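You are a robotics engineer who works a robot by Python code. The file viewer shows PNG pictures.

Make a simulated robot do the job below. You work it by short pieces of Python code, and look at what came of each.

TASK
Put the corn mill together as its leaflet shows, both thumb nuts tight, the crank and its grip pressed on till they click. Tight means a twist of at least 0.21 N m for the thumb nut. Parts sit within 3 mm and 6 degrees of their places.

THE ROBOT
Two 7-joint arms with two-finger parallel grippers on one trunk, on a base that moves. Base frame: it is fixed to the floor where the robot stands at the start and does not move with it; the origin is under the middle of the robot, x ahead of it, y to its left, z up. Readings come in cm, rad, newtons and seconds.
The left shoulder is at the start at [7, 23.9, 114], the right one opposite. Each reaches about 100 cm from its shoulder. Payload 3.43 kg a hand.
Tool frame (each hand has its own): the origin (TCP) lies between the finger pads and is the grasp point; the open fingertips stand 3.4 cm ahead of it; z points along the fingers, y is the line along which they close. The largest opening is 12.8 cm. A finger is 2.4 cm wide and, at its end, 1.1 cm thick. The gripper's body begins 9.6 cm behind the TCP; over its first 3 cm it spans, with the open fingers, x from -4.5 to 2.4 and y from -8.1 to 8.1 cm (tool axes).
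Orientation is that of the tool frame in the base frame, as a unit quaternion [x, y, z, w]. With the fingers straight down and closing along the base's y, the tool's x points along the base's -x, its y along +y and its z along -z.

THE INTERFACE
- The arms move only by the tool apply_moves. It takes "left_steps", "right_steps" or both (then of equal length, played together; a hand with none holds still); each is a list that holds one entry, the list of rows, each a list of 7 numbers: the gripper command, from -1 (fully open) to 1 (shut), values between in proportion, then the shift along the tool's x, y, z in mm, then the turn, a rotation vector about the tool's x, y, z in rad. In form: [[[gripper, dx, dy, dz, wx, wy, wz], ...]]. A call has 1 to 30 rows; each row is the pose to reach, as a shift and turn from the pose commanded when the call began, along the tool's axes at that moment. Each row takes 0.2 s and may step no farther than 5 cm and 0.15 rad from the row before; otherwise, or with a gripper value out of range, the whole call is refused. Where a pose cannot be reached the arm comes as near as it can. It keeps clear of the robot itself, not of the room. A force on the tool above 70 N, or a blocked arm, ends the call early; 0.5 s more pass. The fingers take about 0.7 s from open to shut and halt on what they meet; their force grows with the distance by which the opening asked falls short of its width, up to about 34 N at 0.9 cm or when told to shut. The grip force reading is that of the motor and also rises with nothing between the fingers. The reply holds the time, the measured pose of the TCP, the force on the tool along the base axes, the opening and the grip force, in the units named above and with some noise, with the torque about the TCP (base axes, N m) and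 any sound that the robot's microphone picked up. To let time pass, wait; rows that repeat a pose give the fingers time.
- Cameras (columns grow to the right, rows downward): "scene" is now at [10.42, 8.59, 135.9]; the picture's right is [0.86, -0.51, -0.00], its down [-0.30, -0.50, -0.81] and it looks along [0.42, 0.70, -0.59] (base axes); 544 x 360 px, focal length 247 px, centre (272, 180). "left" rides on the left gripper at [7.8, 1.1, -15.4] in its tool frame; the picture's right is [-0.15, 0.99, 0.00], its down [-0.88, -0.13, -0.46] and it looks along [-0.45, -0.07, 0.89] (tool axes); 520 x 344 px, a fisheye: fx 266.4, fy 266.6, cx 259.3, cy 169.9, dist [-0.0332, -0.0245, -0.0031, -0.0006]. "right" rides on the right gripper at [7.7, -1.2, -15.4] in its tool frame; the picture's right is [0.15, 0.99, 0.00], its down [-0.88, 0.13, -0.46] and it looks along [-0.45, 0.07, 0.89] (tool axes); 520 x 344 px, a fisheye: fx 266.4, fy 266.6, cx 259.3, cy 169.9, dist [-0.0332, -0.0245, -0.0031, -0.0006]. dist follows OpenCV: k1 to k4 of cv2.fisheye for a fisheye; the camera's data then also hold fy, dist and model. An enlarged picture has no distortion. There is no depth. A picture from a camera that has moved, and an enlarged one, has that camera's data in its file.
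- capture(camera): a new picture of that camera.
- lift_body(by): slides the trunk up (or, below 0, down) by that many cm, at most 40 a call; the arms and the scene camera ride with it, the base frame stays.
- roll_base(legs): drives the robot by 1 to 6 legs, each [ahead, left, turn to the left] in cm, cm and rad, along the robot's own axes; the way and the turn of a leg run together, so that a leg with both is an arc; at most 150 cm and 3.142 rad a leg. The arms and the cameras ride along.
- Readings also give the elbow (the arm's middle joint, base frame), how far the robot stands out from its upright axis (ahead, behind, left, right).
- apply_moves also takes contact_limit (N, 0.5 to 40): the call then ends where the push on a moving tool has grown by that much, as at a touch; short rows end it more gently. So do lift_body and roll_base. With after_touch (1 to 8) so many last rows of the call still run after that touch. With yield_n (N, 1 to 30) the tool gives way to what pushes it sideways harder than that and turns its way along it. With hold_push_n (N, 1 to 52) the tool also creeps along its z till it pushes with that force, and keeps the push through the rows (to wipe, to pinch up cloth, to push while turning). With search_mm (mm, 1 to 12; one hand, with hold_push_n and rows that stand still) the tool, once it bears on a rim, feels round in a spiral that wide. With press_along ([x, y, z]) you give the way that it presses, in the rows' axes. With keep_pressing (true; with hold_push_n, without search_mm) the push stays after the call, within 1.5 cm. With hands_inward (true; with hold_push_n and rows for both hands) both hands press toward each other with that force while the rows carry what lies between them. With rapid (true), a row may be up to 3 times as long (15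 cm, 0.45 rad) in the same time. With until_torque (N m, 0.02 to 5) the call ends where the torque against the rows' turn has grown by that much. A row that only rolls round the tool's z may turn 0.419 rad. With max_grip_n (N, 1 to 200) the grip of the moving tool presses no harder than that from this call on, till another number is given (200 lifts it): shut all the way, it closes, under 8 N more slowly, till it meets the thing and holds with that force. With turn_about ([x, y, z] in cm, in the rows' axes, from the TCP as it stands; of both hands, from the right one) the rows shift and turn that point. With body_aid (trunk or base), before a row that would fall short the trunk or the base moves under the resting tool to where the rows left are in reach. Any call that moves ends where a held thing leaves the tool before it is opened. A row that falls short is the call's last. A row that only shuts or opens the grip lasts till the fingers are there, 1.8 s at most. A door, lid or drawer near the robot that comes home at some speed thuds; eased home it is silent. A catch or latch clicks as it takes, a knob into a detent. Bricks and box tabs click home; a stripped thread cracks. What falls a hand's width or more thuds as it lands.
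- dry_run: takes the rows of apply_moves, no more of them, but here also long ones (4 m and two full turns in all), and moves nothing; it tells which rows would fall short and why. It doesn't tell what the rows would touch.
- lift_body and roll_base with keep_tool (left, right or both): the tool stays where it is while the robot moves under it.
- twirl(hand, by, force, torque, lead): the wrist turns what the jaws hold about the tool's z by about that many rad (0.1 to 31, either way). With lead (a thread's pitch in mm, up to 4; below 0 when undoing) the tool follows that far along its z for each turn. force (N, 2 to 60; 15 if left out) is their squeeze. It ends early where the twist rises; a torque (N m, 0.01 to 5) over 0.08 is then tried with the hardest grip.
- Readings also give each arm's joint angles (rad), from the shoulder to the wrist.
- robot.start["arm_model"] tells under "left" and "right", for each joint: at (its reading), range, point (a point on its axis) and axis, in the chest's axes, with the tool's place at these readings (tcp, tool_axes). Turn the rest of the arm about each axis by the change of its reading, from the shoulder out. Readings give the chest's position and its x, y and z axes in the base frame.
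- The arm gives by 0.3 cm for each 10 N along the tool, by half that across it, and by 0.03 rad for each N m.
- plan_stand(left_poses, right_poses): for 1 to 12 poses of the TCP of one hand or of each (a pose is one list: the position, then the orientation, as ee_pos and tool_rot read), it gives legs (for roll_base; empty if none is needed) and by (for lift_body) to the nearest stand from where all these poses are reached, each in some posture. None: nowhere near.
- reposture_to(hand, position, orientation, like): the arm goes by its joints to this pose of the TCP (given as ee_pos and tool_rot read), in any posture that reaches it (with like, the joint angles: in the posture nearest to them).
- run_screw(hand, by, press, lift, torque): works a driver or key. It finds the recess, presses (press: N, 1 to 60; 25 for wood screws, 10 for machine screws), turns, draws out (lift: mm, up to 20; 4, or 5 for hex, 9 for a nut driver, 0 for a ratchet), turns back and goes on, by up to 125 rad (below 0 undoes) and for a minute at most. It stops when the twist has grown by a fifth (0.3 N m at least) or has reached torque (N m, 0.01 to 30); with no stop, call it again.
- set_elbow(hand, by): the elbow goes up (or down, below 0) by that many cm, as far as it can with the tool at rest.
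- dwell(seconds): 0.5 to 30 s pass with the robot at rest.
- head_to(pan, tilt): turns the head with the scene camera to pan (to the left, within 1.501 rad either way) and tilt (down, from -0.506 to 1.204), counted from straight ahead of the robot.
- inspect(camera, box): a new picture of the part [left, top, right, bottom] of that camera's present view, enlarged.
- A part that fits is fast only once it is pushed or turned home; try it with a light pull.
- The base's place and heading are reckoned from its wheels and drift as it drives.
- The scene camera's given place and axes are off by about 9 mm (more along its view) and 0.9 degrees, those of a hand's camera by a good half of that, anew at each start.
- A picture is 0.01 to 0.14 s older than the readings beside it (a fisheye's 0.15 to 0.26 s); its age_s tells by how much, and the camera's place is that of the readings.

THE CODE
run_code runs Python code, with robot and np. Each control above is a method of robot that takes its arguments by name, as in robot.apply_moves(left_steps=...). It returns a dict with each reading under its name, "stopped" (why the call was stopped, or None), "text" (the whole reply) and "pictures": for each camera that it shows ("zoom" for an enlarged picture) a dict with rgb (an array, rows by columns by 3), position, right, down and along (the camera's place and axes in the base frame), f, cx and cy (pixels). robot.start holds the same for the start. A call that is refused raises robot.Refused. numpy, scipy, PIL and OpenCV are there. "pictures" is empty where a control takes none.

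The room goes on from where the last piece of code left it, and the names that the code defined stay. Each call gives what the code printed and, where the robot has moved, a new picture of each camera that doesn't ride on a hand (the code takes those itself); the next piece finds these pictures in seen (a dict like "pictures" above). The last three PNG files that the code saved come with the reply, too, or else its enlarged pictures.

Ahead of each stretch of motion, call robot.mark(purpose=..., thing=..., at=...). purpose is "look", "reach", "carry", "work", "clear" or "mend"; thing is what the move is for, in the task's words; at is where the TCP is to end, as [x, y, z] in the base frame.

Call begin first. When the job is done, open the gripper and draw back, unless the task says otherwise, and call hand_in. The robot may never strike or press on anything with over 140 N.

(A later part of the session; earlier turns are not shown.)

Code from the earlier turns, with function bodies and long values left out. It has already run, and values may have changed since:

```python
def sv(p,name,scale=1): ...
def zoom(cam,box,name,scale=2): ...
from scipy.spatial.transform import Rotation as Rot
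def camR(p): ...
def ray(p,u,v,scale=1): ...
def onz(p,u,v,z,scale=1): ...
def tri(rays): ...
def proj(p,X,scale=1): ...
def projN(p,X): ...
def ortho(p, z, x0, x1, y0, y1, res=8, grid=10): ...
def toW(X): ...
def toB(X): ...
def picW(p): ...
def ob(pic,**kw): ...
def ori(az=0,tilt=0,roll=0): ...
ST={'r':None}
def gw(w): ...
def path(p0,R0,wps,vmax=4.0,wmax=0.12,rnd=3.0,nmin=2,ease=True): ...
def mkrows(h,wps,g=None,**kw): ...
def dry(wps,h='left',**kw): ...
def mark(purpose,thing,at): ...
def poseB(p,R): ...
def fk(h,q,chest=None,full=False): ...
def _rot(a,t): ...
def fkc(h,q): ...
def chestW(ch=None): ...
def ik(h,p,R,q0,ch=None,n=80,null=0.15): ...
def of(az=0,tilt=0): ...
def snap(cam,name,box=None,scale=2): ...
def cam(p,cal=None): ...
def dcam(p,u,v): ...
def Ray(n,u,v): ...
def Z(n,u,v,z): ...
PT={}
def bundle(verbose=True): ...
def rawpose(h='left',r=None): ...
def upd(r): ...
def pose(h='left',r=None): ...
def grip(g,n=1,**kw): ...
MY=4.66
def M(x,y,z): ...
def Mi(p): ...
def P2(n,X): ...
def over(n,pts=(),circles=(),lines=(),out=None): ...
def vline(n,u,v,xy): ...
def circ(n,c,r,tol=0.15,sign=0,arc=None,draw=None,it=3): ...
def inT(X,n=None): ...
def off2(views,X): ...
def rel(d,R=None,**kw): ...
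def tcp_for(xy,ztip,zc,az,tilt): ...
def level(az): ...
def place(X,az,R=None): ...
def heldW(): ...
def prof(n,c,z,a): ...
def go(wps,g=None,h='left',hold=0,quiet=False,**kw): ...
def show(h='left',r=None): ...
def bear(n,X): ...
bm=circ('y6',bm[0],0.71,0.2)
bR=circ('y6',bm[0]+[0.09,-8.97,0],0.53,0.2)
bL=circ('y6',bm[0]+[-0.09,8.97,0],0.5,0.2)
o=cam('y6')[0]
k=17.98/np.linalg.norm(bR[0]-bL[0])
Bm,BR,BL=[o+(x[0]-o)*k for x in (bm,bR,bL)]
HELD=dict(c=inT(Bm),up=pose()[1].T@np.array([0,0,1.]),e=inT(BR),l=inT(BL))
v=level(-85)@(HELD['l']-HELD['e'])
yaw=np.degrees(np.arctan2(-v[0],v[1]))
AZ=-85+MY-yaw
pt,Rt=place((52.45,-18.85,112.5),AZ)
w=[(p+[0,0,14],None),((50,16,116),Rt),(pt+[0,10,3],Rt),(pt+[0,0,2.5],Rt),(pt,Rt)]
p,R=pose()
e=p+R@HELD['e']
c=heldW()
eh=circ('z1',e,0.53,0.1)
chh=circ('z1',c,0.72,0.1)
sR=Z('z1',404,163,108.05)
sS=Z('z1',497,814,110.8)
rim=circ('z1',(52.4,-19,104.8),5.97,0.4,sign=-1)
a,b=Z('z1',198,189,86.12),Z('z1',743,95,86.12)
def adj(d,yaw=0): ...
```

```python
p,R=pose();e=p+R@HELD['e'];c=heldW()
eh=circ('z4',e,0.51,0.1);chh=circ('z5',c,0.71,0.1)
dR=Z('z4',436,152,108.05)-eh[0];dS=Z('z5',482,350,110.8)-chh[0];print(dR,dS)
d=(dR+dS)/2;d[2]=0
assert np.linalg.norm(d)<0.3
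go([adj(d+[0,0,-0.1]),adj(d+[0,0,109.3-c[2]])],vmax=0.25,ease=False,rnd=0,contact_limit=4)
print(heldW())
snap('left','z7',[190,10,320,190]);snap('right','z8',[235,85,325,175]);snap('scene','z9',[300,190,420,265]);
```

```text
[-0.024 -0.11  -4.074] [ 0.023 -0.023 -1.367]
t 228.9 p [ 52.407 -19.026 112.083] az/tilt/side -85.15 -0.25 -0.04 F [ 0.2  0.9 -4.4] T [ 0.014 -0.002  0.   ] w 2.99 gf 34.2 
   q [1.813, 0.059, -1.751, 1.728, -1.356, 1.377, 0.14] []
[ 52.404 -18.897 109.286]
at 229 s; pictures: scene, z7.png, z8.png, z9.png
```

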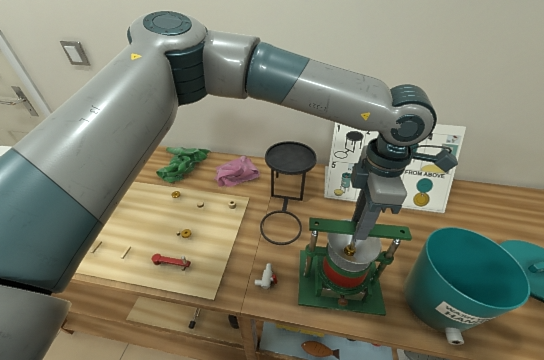

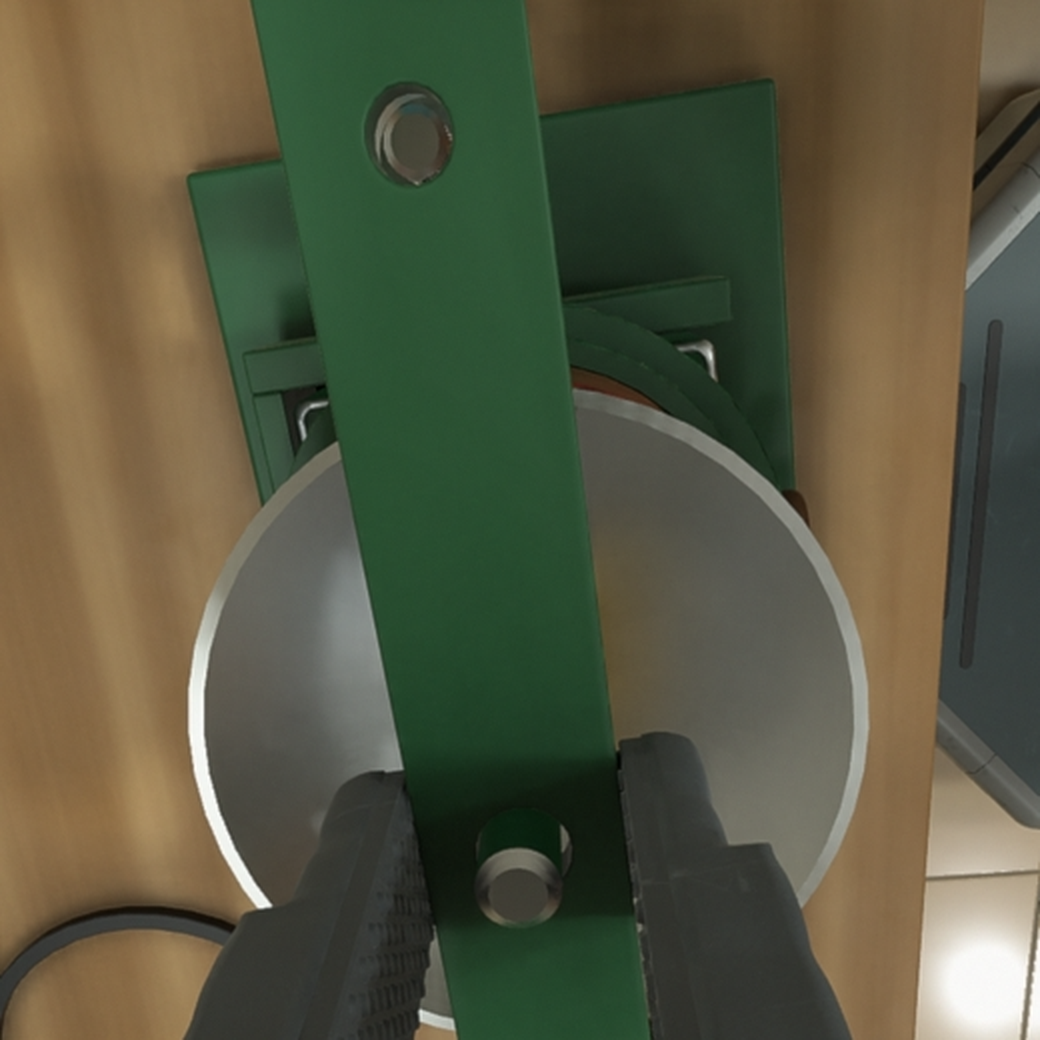

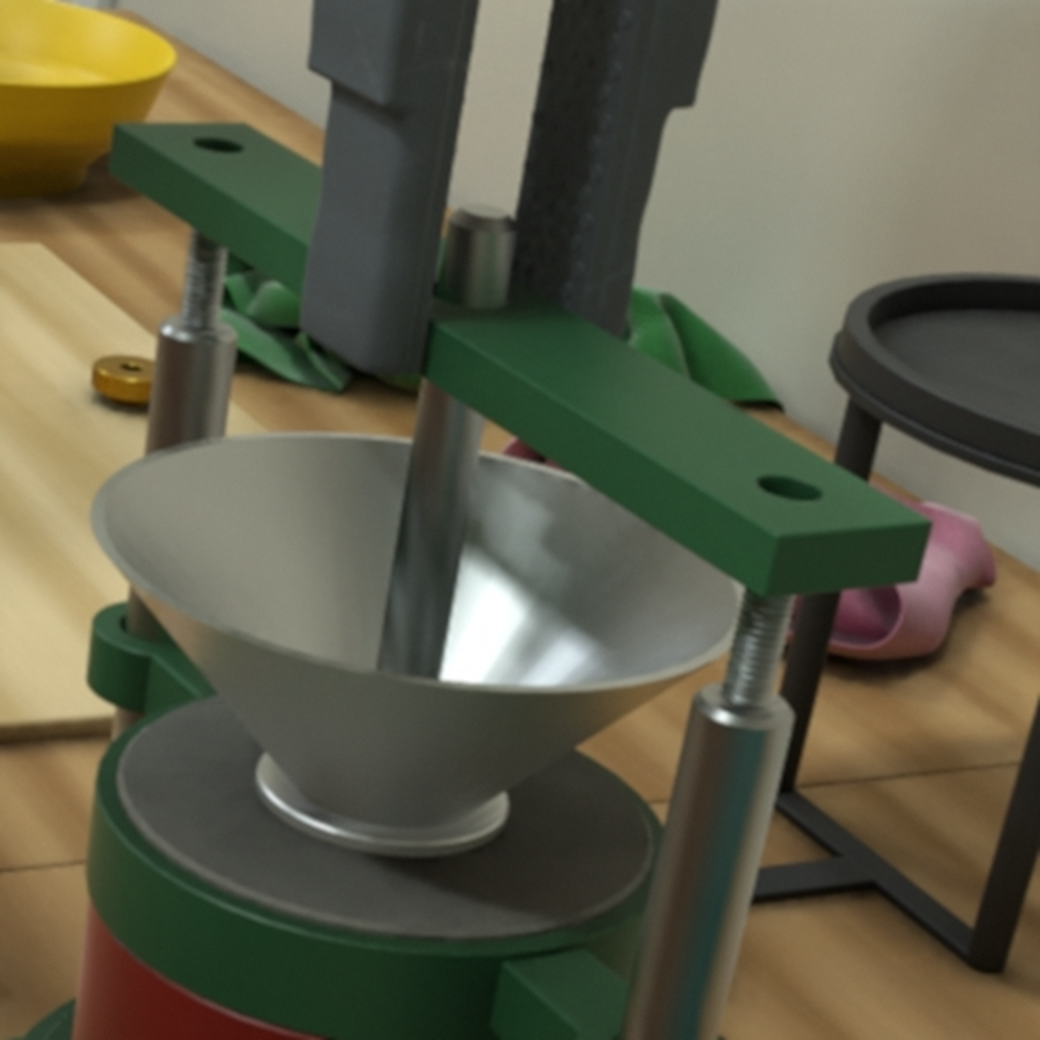

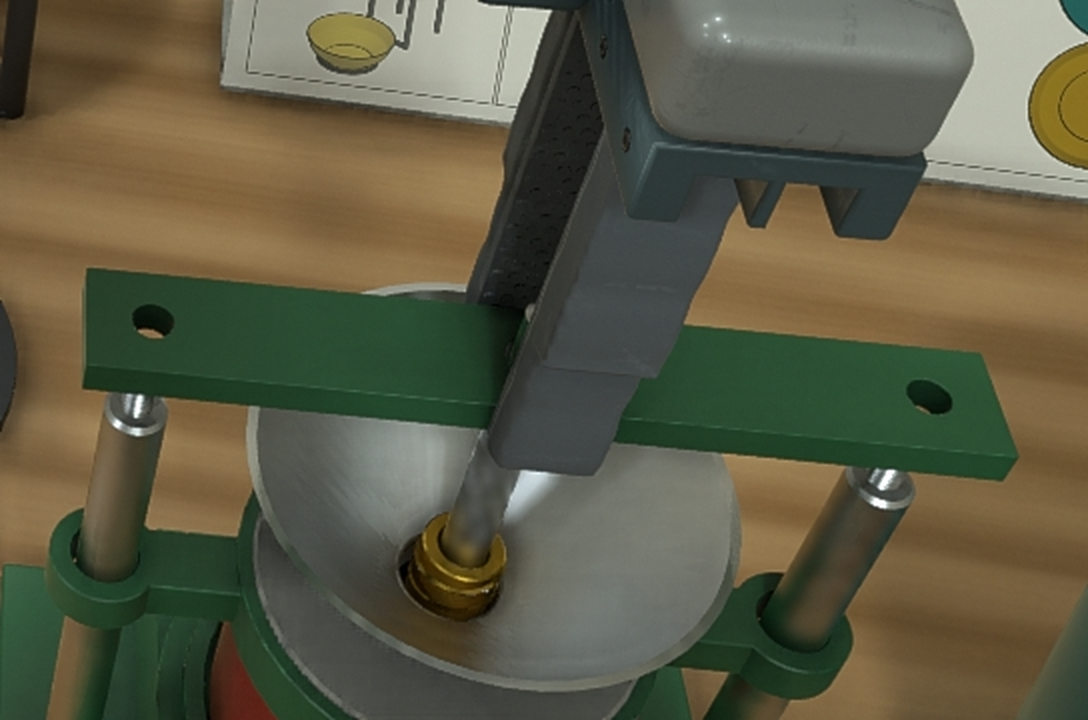

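```python
p,R=pose();e=p+R@HELD['e'];c=heldW()
dR=Z('z7',412,143,108.05)-circ('z7',e,0.51,0.1)[0];dS=Z('z7',519,895,110.8)-Z('z7',524,852,c[2]);print(dR,dS)
print('left',off2([('z8',(218,145),(209,219)),('z9',(153,321),(146,350))],PT['pLtip'])[0],'right',off2([('z8',(790,488),(772,570)),('z9',(929,397),(912,424))],PT['pRtip'])[0])
d=np.array([0.06,0,0])
go([adj(d+[0,0,-0.1]),adj(d+[0,0,106.3-c[2]])],vmax=0.22,ease=False,rnd=0,contact_limit=6)
print(heldW())
snap('right','z10',[235,85,325,175]);snap('scene','z11',[300,190,420,265]);
```

```text
[ 0.076 -0.005 -1.182] [ 0.042 -0.026  1.514]
left [-0.009 -0.026] right [-0.023 -0.009]
t 232.1 p [ 52.494 -19.067 109.787] az/tilt/side -85.09 -0.05 0.00 F [ 0.7  0.1 -2.7] T [-0.116 -0.012 -0.03 ] w 2.99 gf 33.8 
   q [1.791, 0.052, -1.787, 1.728, -1.382, 1.337, 0.143] ["stopped in row 14 (left hand): the force on the tool changed by as much as was asked; the commanded pose now lies on the row's line, as far along as the tool got"]
[ 52.493 -18.947 106.989]
at 232 s; pictures: scene, z10.png, z11.png
```

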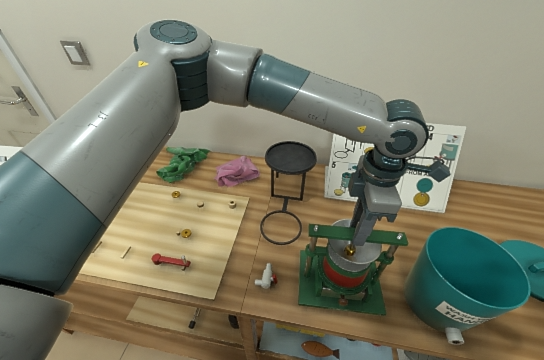

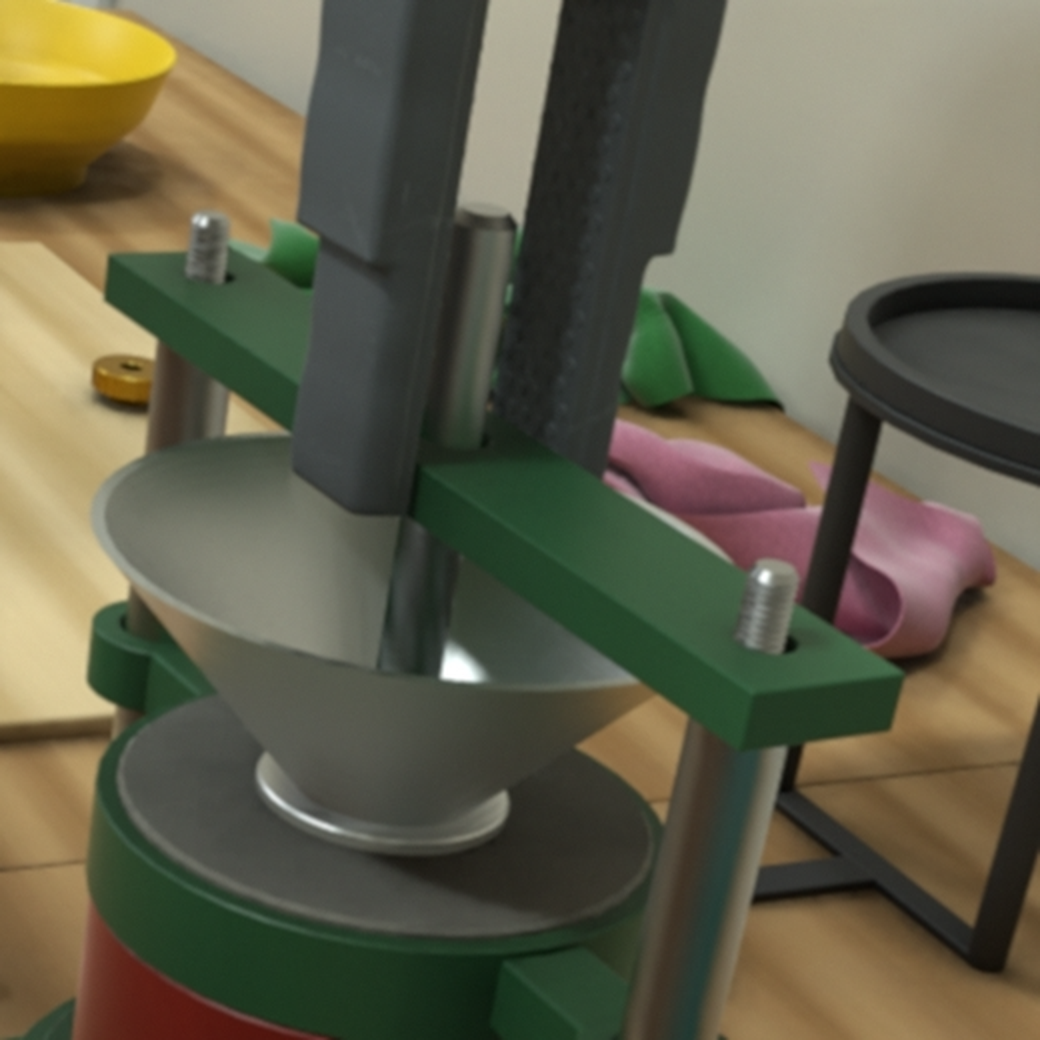

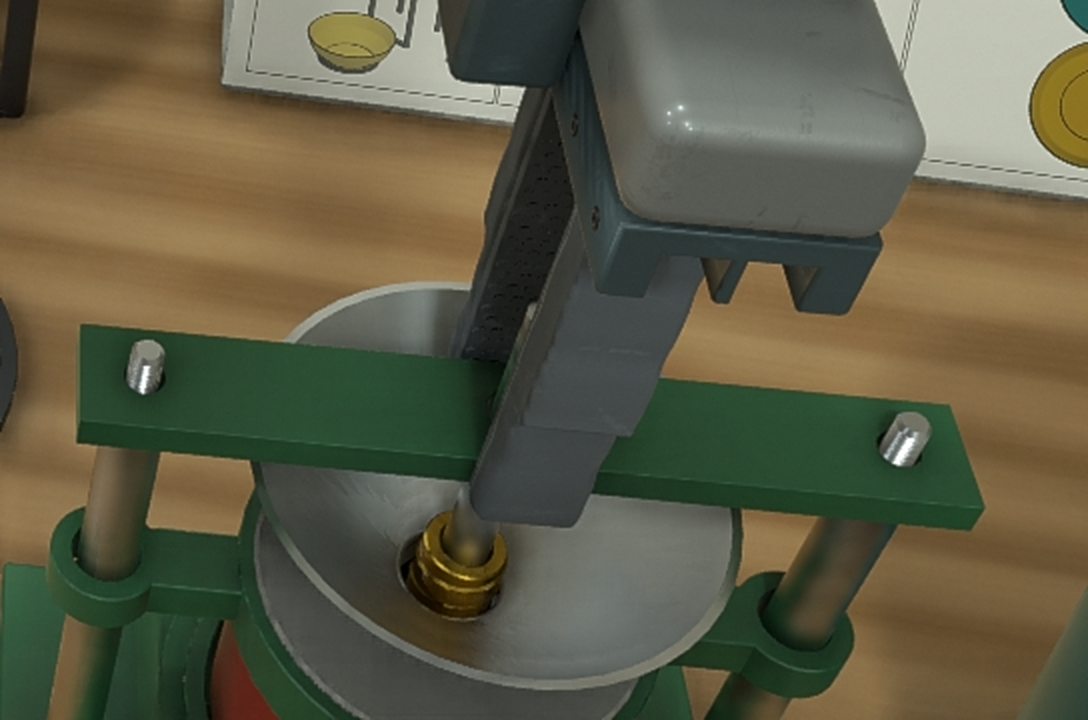

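```python
p=pose()[0]
mark('clear','cross bar',p+[0,0,7])
grip(gw(4.6))
go([(p+[0,0,6.8],None)],vmax=2.5,quiet=True)
Rg=of(-65,0);pg=np.array([57.96,29.05,89.4])
mark('reach','thumb nut',pg)
w=[((54,-3,116.5),None,gw(4.8)),(pg+[0,-3,13],Rg,gw(4.8)),(pg+[0,0,2.3],Rg,gw(4.8))]
go(w,rnd=5,hold=2)
snap('left','A1',[205,90,315,200],0)
n1=circ('A1',PT['nut1'],1.6,0.45,sign=-1);h1=circ('A1',n1[0],0.47,0.12,sign=1);print(n1,h1,inT(h1[0]));over('A1',circles=[n1[:2],h1[:2]])
snap('scene','A2',[300,200,420,275]);snap('right','A3',[235,85,325,175]);
```

```text
t 232.7 p [ 52.469 -19.082 109.676] az/tilt/side -85.09 -0.10 0.55 F [-0.1  0.8 -0.4] T [ 0.014 -0.002  0.01 ] w 4.58 gf 0.0 
   q [1.794, 0.052, -1.789, 1.735, -1.389, 1.337, 0.152] []
t 239.2 p [57.845 28.92  91.541] az/tilt/side -64.77 0.19 -0.13 F [-0.5 -0.5 -0.3] T [-0.014  0.002  0.01 ] w 4.89 gf 0.0 
   q [1.536, 0.99, -1.995, 1.787, -1.693, 1.131, -0.304] []
(array([58.007, 28.944, 87.045]), 1.436, 132) (array([58.007, 28.944, 87.045]), 0.48, 144) [ 0.033 -0.166  4.496]
at 239 s; pictures: scene, A1.png, A2.png, A3.png
```

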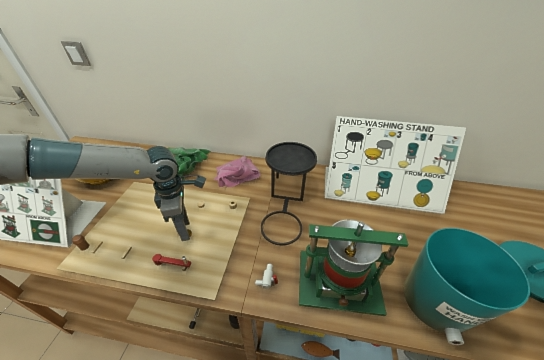

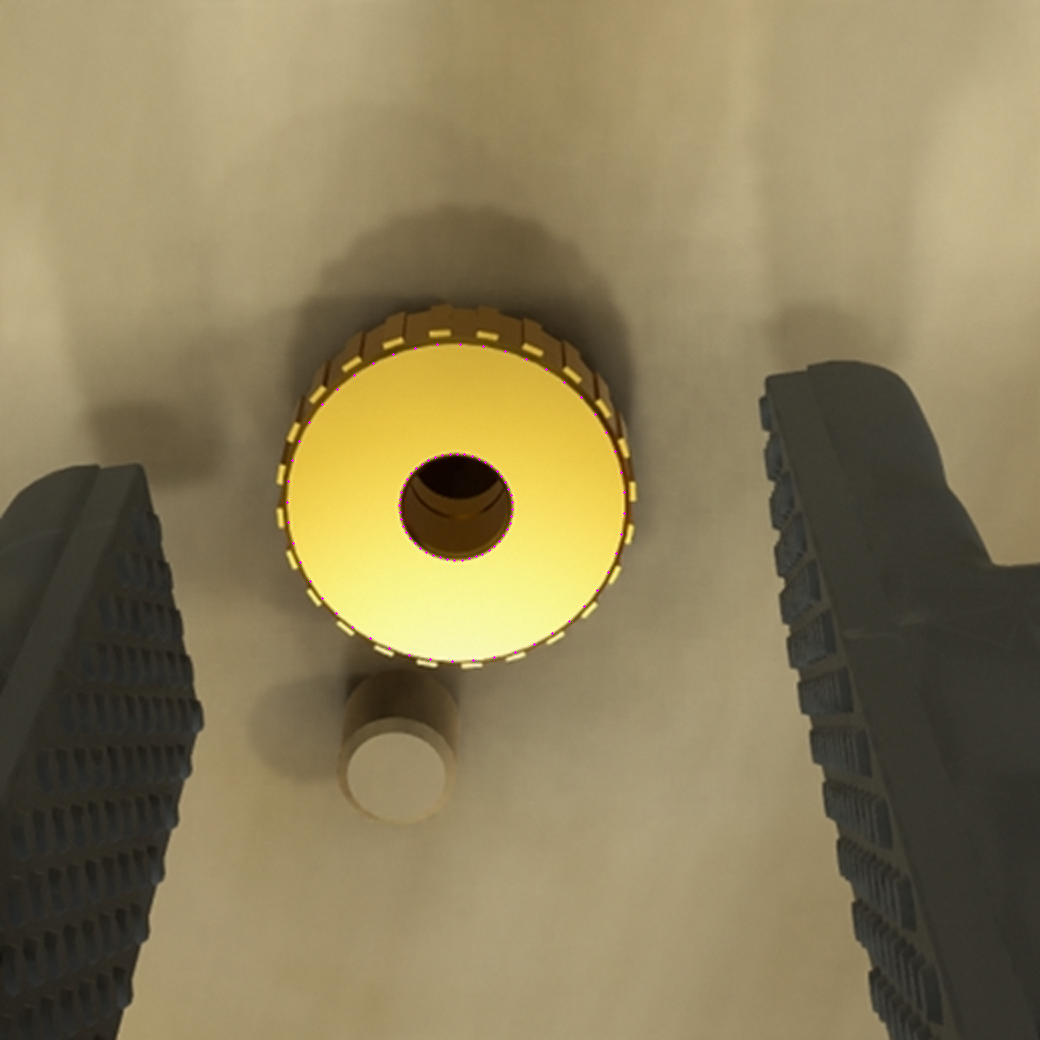

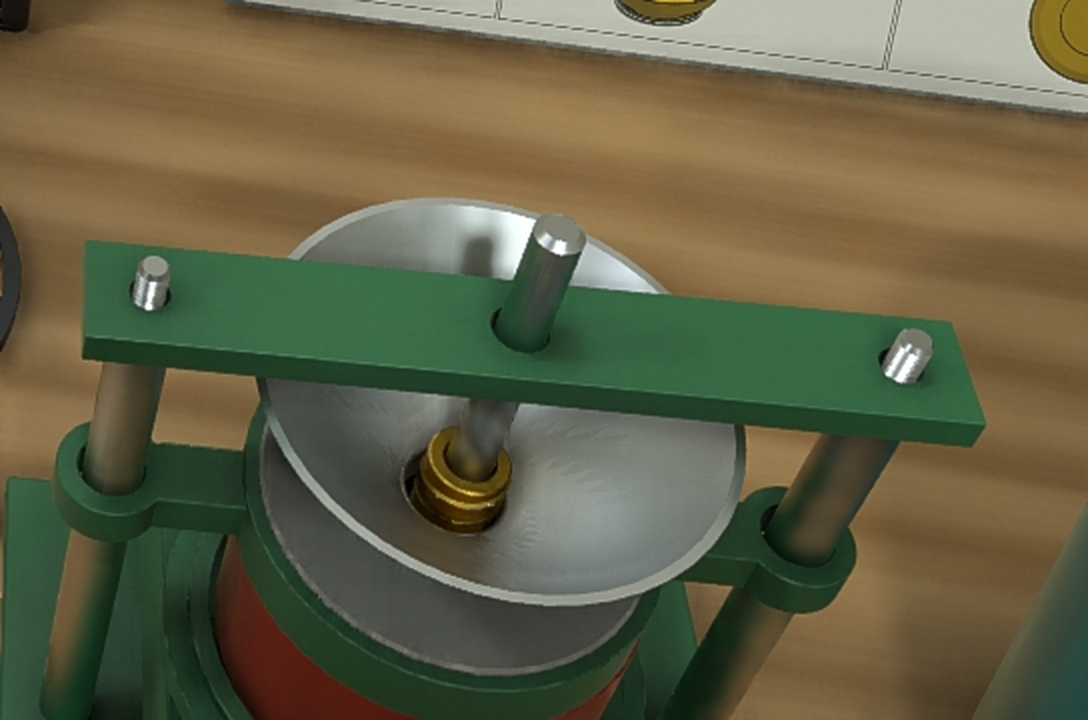

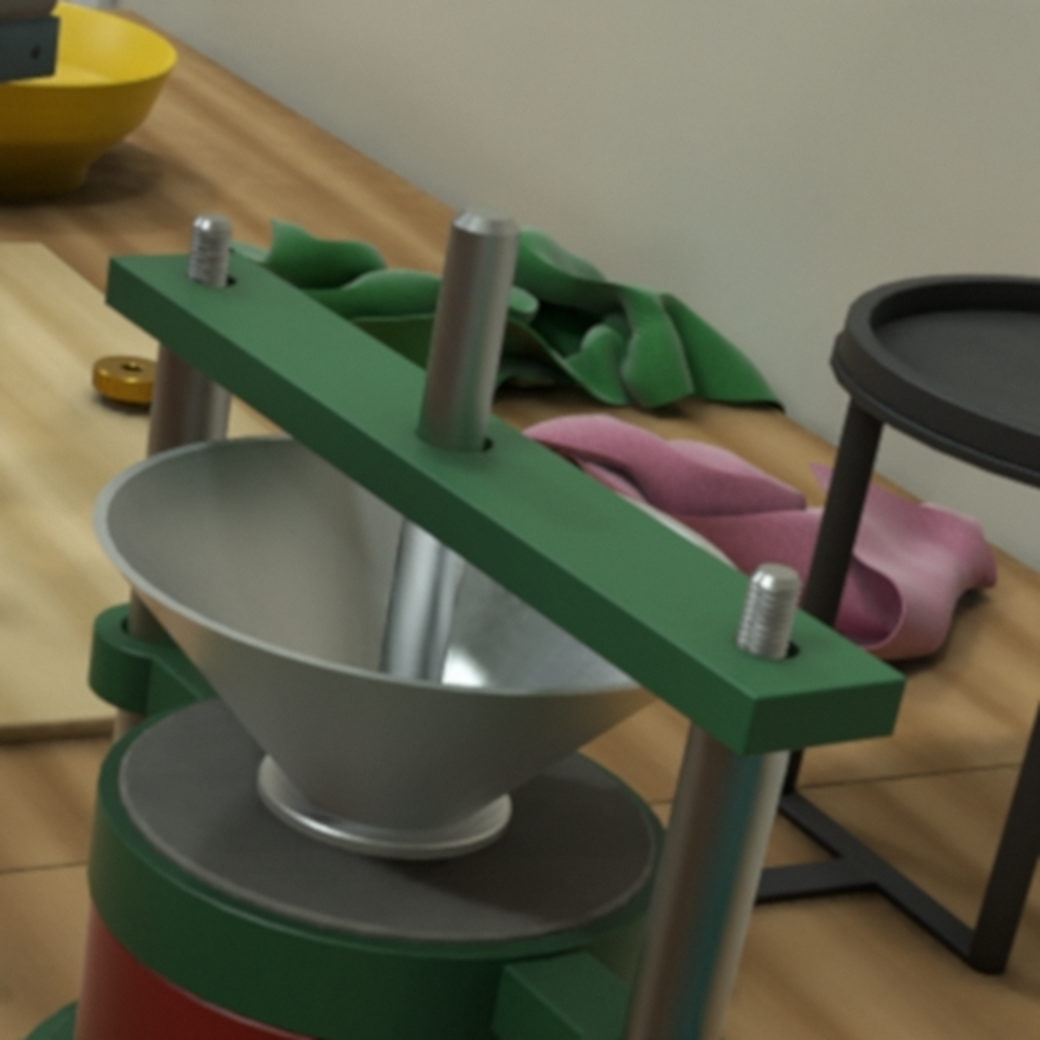

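```python
def picknut(c0,tag):
    R=pose()[1];az=Rot.from_matrix(R@of().T).as_euler('ZYX',degrees=True)[0]
    go([((c0[0],c0[1],89.35),of(az,0))],vmax=0.7,hold=1)
    snap('left',tag,[205,90,315,200],0);n1=circ(tag,c0,1.436,0.4,sign=-1);t=inT(n1[0]);print(n1,t);assert n1[2]>90
    if abs(t[0])>0.1 or abs(t[1])>0.3:
        rel(pose()[1]@np.array([t[0],t[1],0]),nmin=2,ease=False)
    grip(1,max_grip_n=20)
    snap('left',tag,[205,90,315,200],0);p,R=pose();n1=circ(tag,np.r_[p[:2],c0[2]],1.436,0.3,sign=-1);h1=circ(tag,n1[0],0.48,0.08,sign=1);print(n1,h1,inT(h1[0]));over(tag,circles=[n1[:2],h1[:2]])
    assert h1[2]>90 and 2.7<ST['r']['left_gripper_width']<3.3
    return dict(c=inT(h1[0]),up=pose()[1].T@np.array([0,0,1.]))
HELD=picknut(h1[0],'A4')
pt,Rt=place((51.72,-9.9,108.1+1.45+0.6),20,of(20,0))
p=pose()[0]
w=[(p+[0,0,14],None),((54,4,116),of(0,0)),(pt+[0,0,2.5],Rt),(pt,Rt)]
mark('carry','thumb nut',pt-[0,0,0.7])
go(w,rnd=5,hold=2,vmax=3.6)
snap('left','A5',[185,70,335,220]);snap('right','A6',[225,70,295,140]);snap('scene','A7',[290,205,350,245]);
```

```text
t 240.7 p [57.986 29.041 89.211] az/tilt/side -64.84 0.11 -0.20 F [ 0.2  0.2 -0.1] T [0.014 0.048 0.03 ] w 4.89 gf 0.1 
   q [1.492, 0.972, -1.997, 1.752, -1.712, 1.096, -0.309] []
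(array([57.946, 29.083, 87.045]), 1.428, 125) [-0.059  0.011  2.166]
t 242.0 p [58.118 29.04  89.273] az/tilt/side -64.84 0.09 -0.26 F [-0.3  0.1  0.3] T [-0.018  0.024  0.01 ] w 2.86 gf 20.0 
   q [1.492, 0.97, -1.997, 1.752, -1.71, 1.1, -0.309] []
(array([58.11 , 29.058, 87.045]), 1.438, 124) (array([58.111, 29.058, 87.045]), 0.48, 144) [-0.023 -0.012  2.228]
t 247.1 p [ 51.569 -10.021 112.374] az/tilt/side 20.00 -0.09 0.07 F [-0.1 -0.1  0.2] T [ 0.006 -0.008 -0.01 ] w 2.86 gf 19.6 
   q [1.895, 0.255, -1.841, 1.932, -1.332, 1.293, 1.951] []
at 247 s; pictures: scene, A5.png, A6.png, A7.png
```

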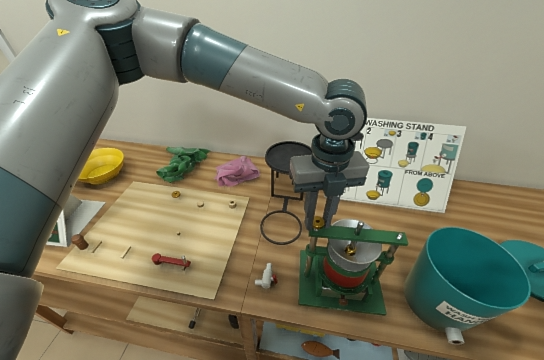

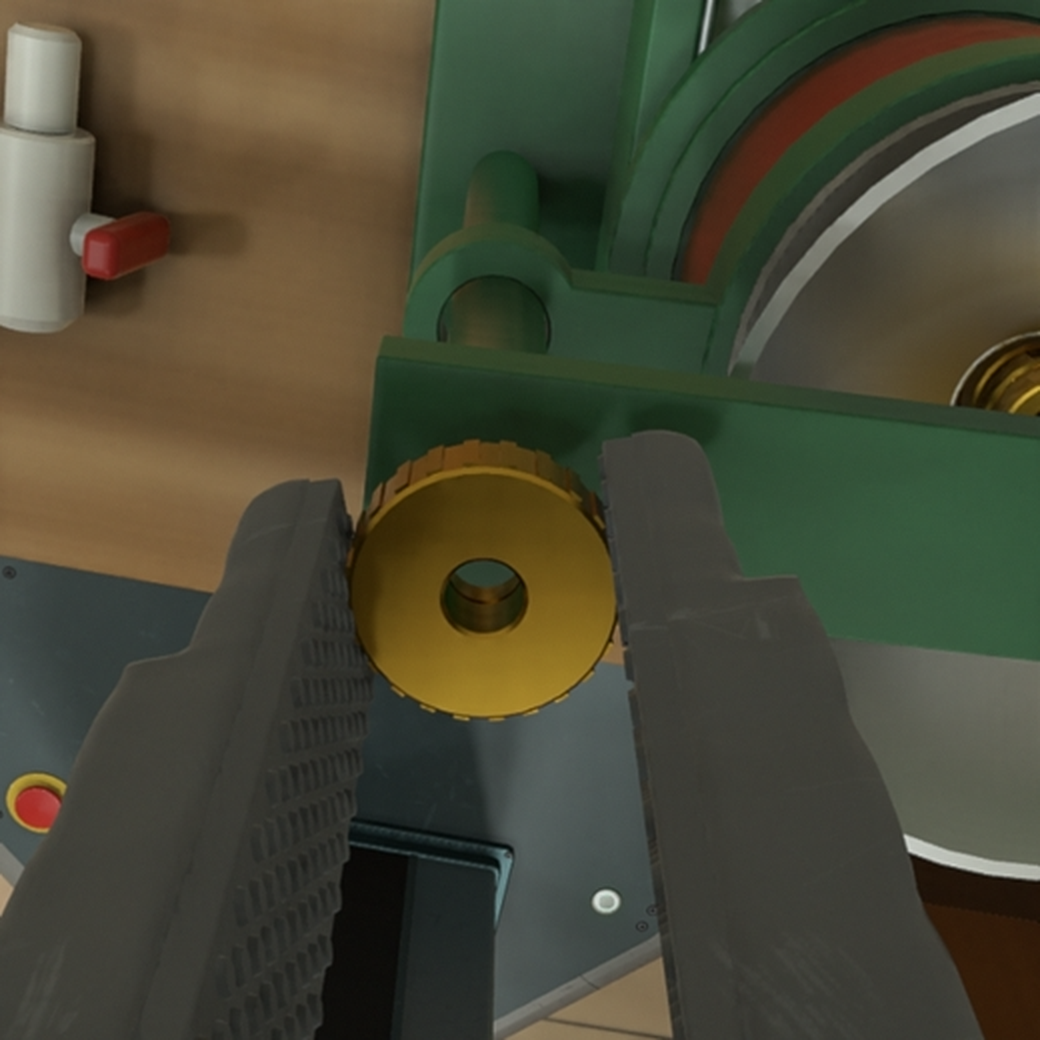

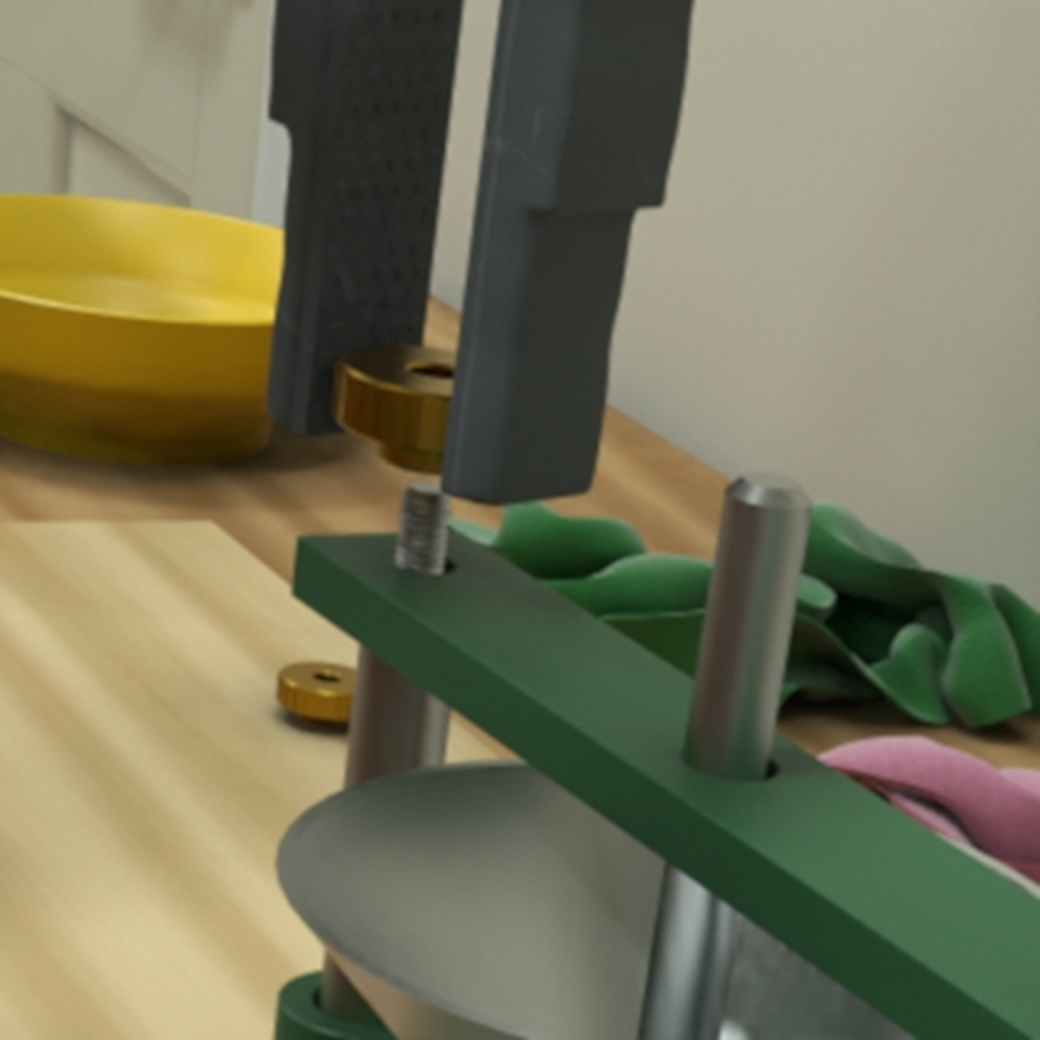

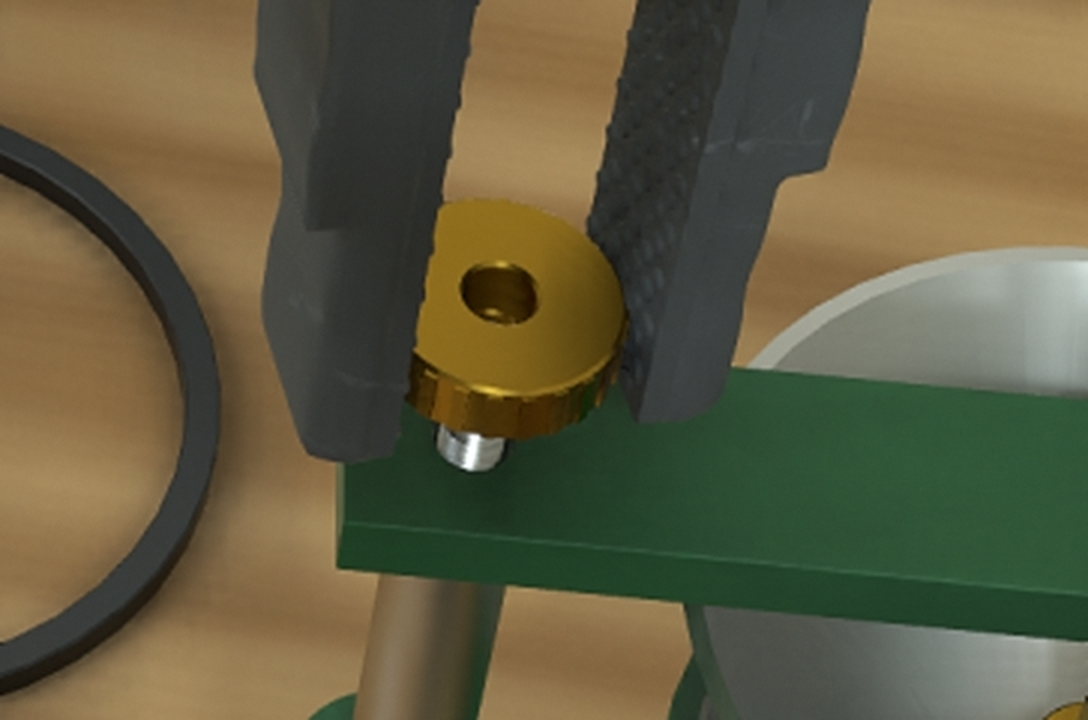

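```python
o=off2([('A6',(437,371),(425,488)),('A7',(499,292),(471,445))],PT['pLtip']);print(o[:2])
cb=Z('A5',378,358,106.85);rel_=Z('A2',153,265,108.1)-Z('A2',86,240,106.87);print('hand cam: nut - stud',heldW()-(cb+rel_),rel_)
d=np.r_[-o[0],0];assert np.linalg.norm(d)<0.3
go([adj(d+[0,0,-0.1]),adj(d+[0,0,-1.7])],vmax=0.12,ease=False,rnd=0,contact_limit=3)
print(heldW())
snap('right','A8',[225,70,295,140]);snap('scene','A9',[290,205,350,245]);snap('left','A10',[215,110,295,190]);
```

```text
(array([-0.019,  0.04 ]), array([0.034, 0.038]))
hand cam: nut - stud [-0.003 -0.04   2.066] [-1.433 -1.619  1.23 ]
t 250.0 p [ 51.552 -10.031 111.046] az/tilt/side 20.05 -0.10 0.14 F [ 0.6  1.3 -1.1] T [ 0.002 -0.036  0.03 ] w 2.88 gf 19.9 
   q [1.878, 0.25, -1.854, 1.932, -1.354, 1.281, 1.958] ["stopped in row 12 (left hand): the force on the tool changed by as much as was asked; the commanded pose now lies on the row's line, as far along as the tool got"]
[ 51.522 -10.024 108.818]
at 250 s; pictures: scene, A8.png, A9.png, A10.png
```

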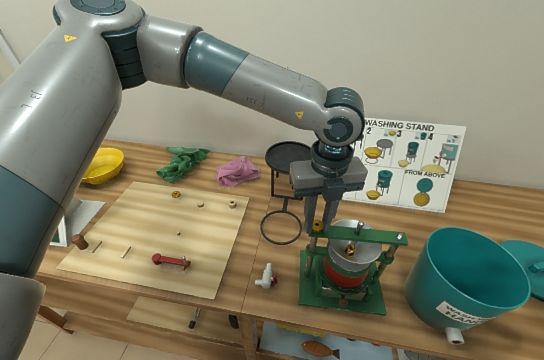

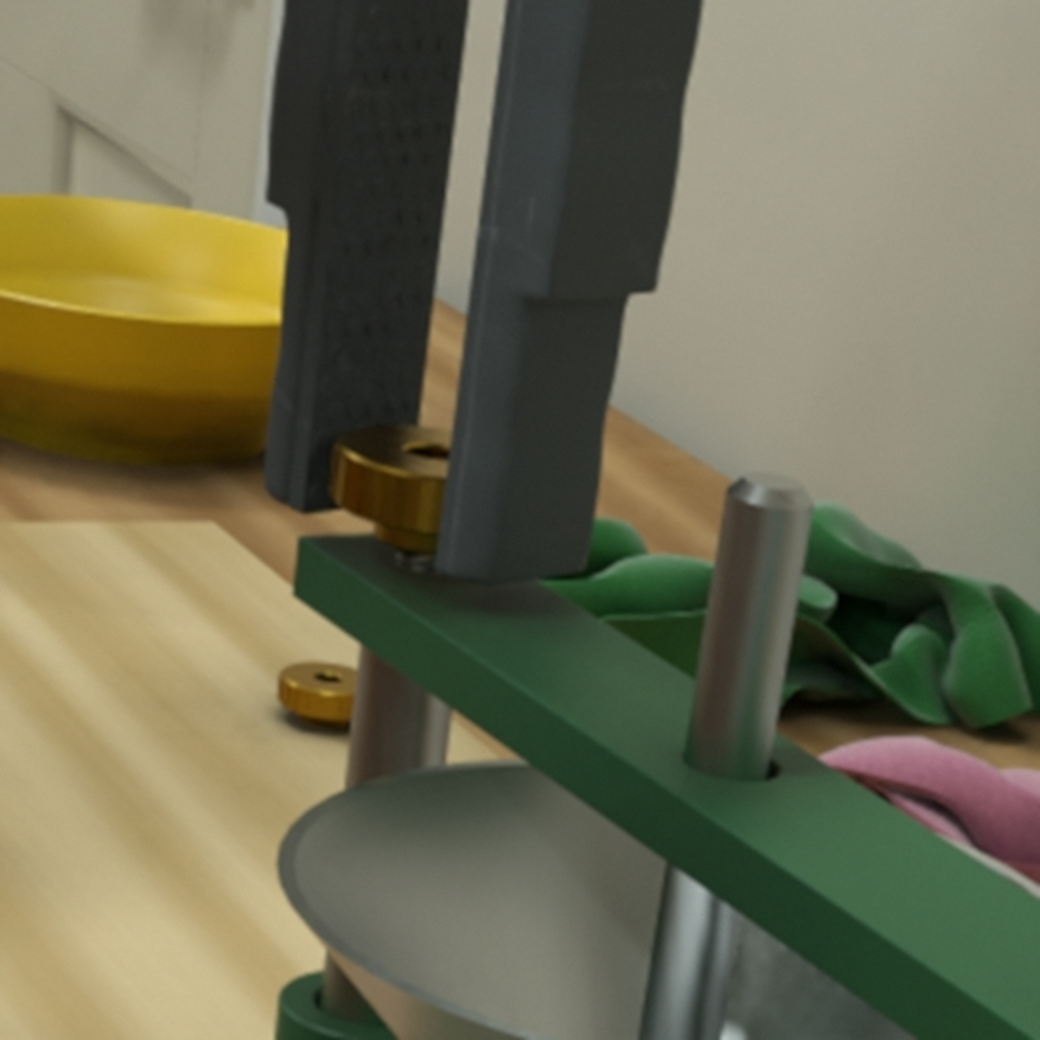

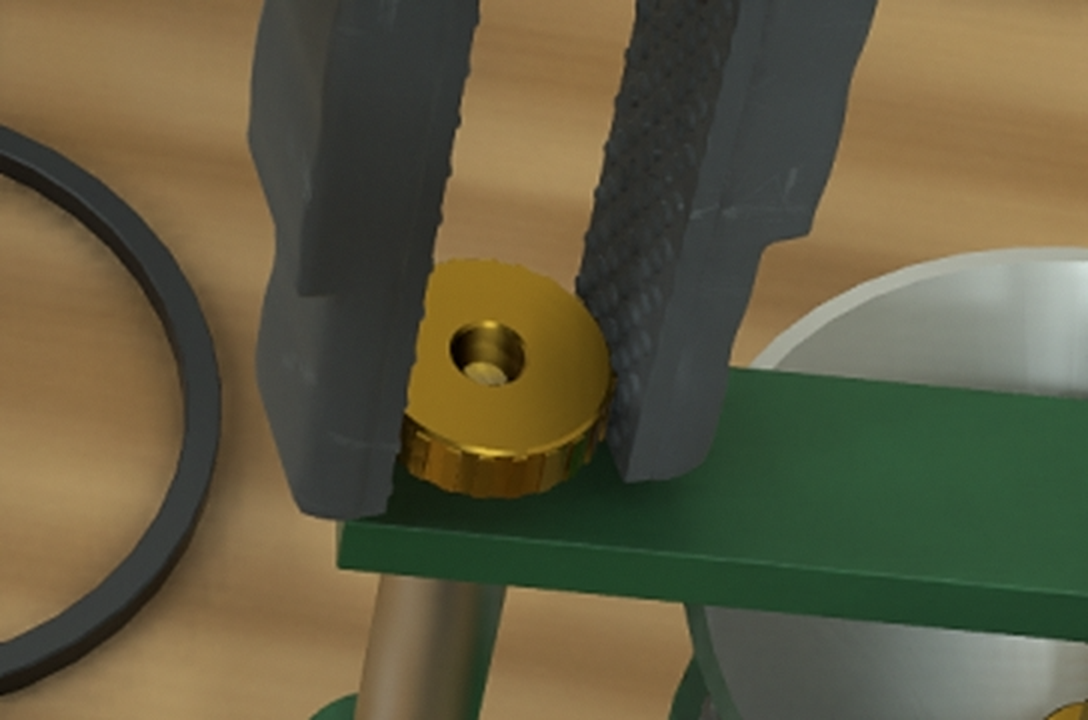

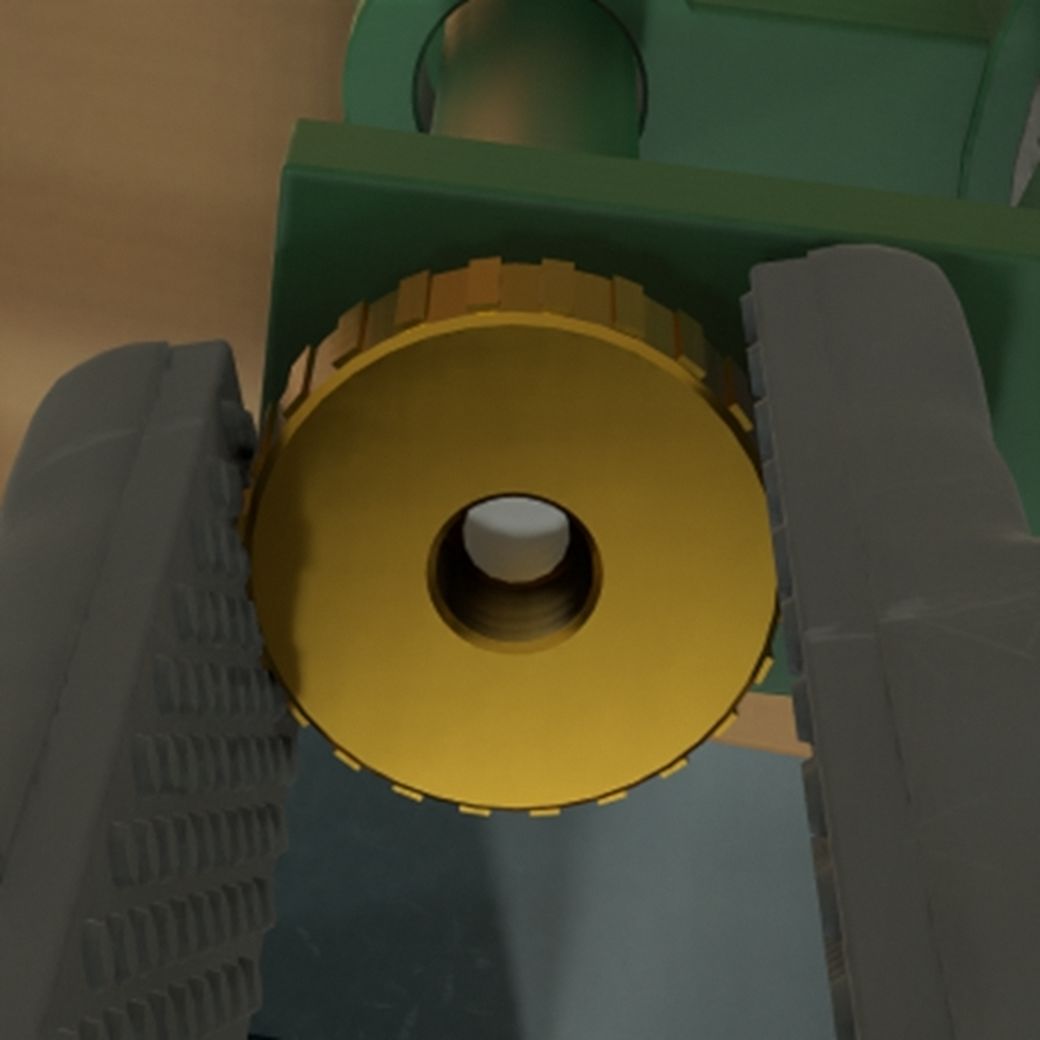

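```python
mark('work','thumb nut',pose()[0]-[0,0,0.45])
r=upd(robot.twirl(hand='left',by=6.3,force=15,torque=0.3,lead=1.25));show()
snap('right','B1',[225,70,295,140]);snap('scene','B2',[290,205,350,245]);snap('left','B3',[215,110,295,190]);
```

```text
t 263.2 p [ 51.618 -10.234 110.955] az/tilt/side -160.75 -0.06 -0.13 F [-0.2 -0.4 -0.4] T [ 0.02 -0.01  0.02] w 4.47 gf 0.0 
   q [1.606, 0.281, -1.532, 1.934, -1.525, 1.606, -1.154] ['fingers rolled: 6.301', 'strokes: 3']
at 263 s; pictures: scene, B1.png, B2.png, B3.png
```

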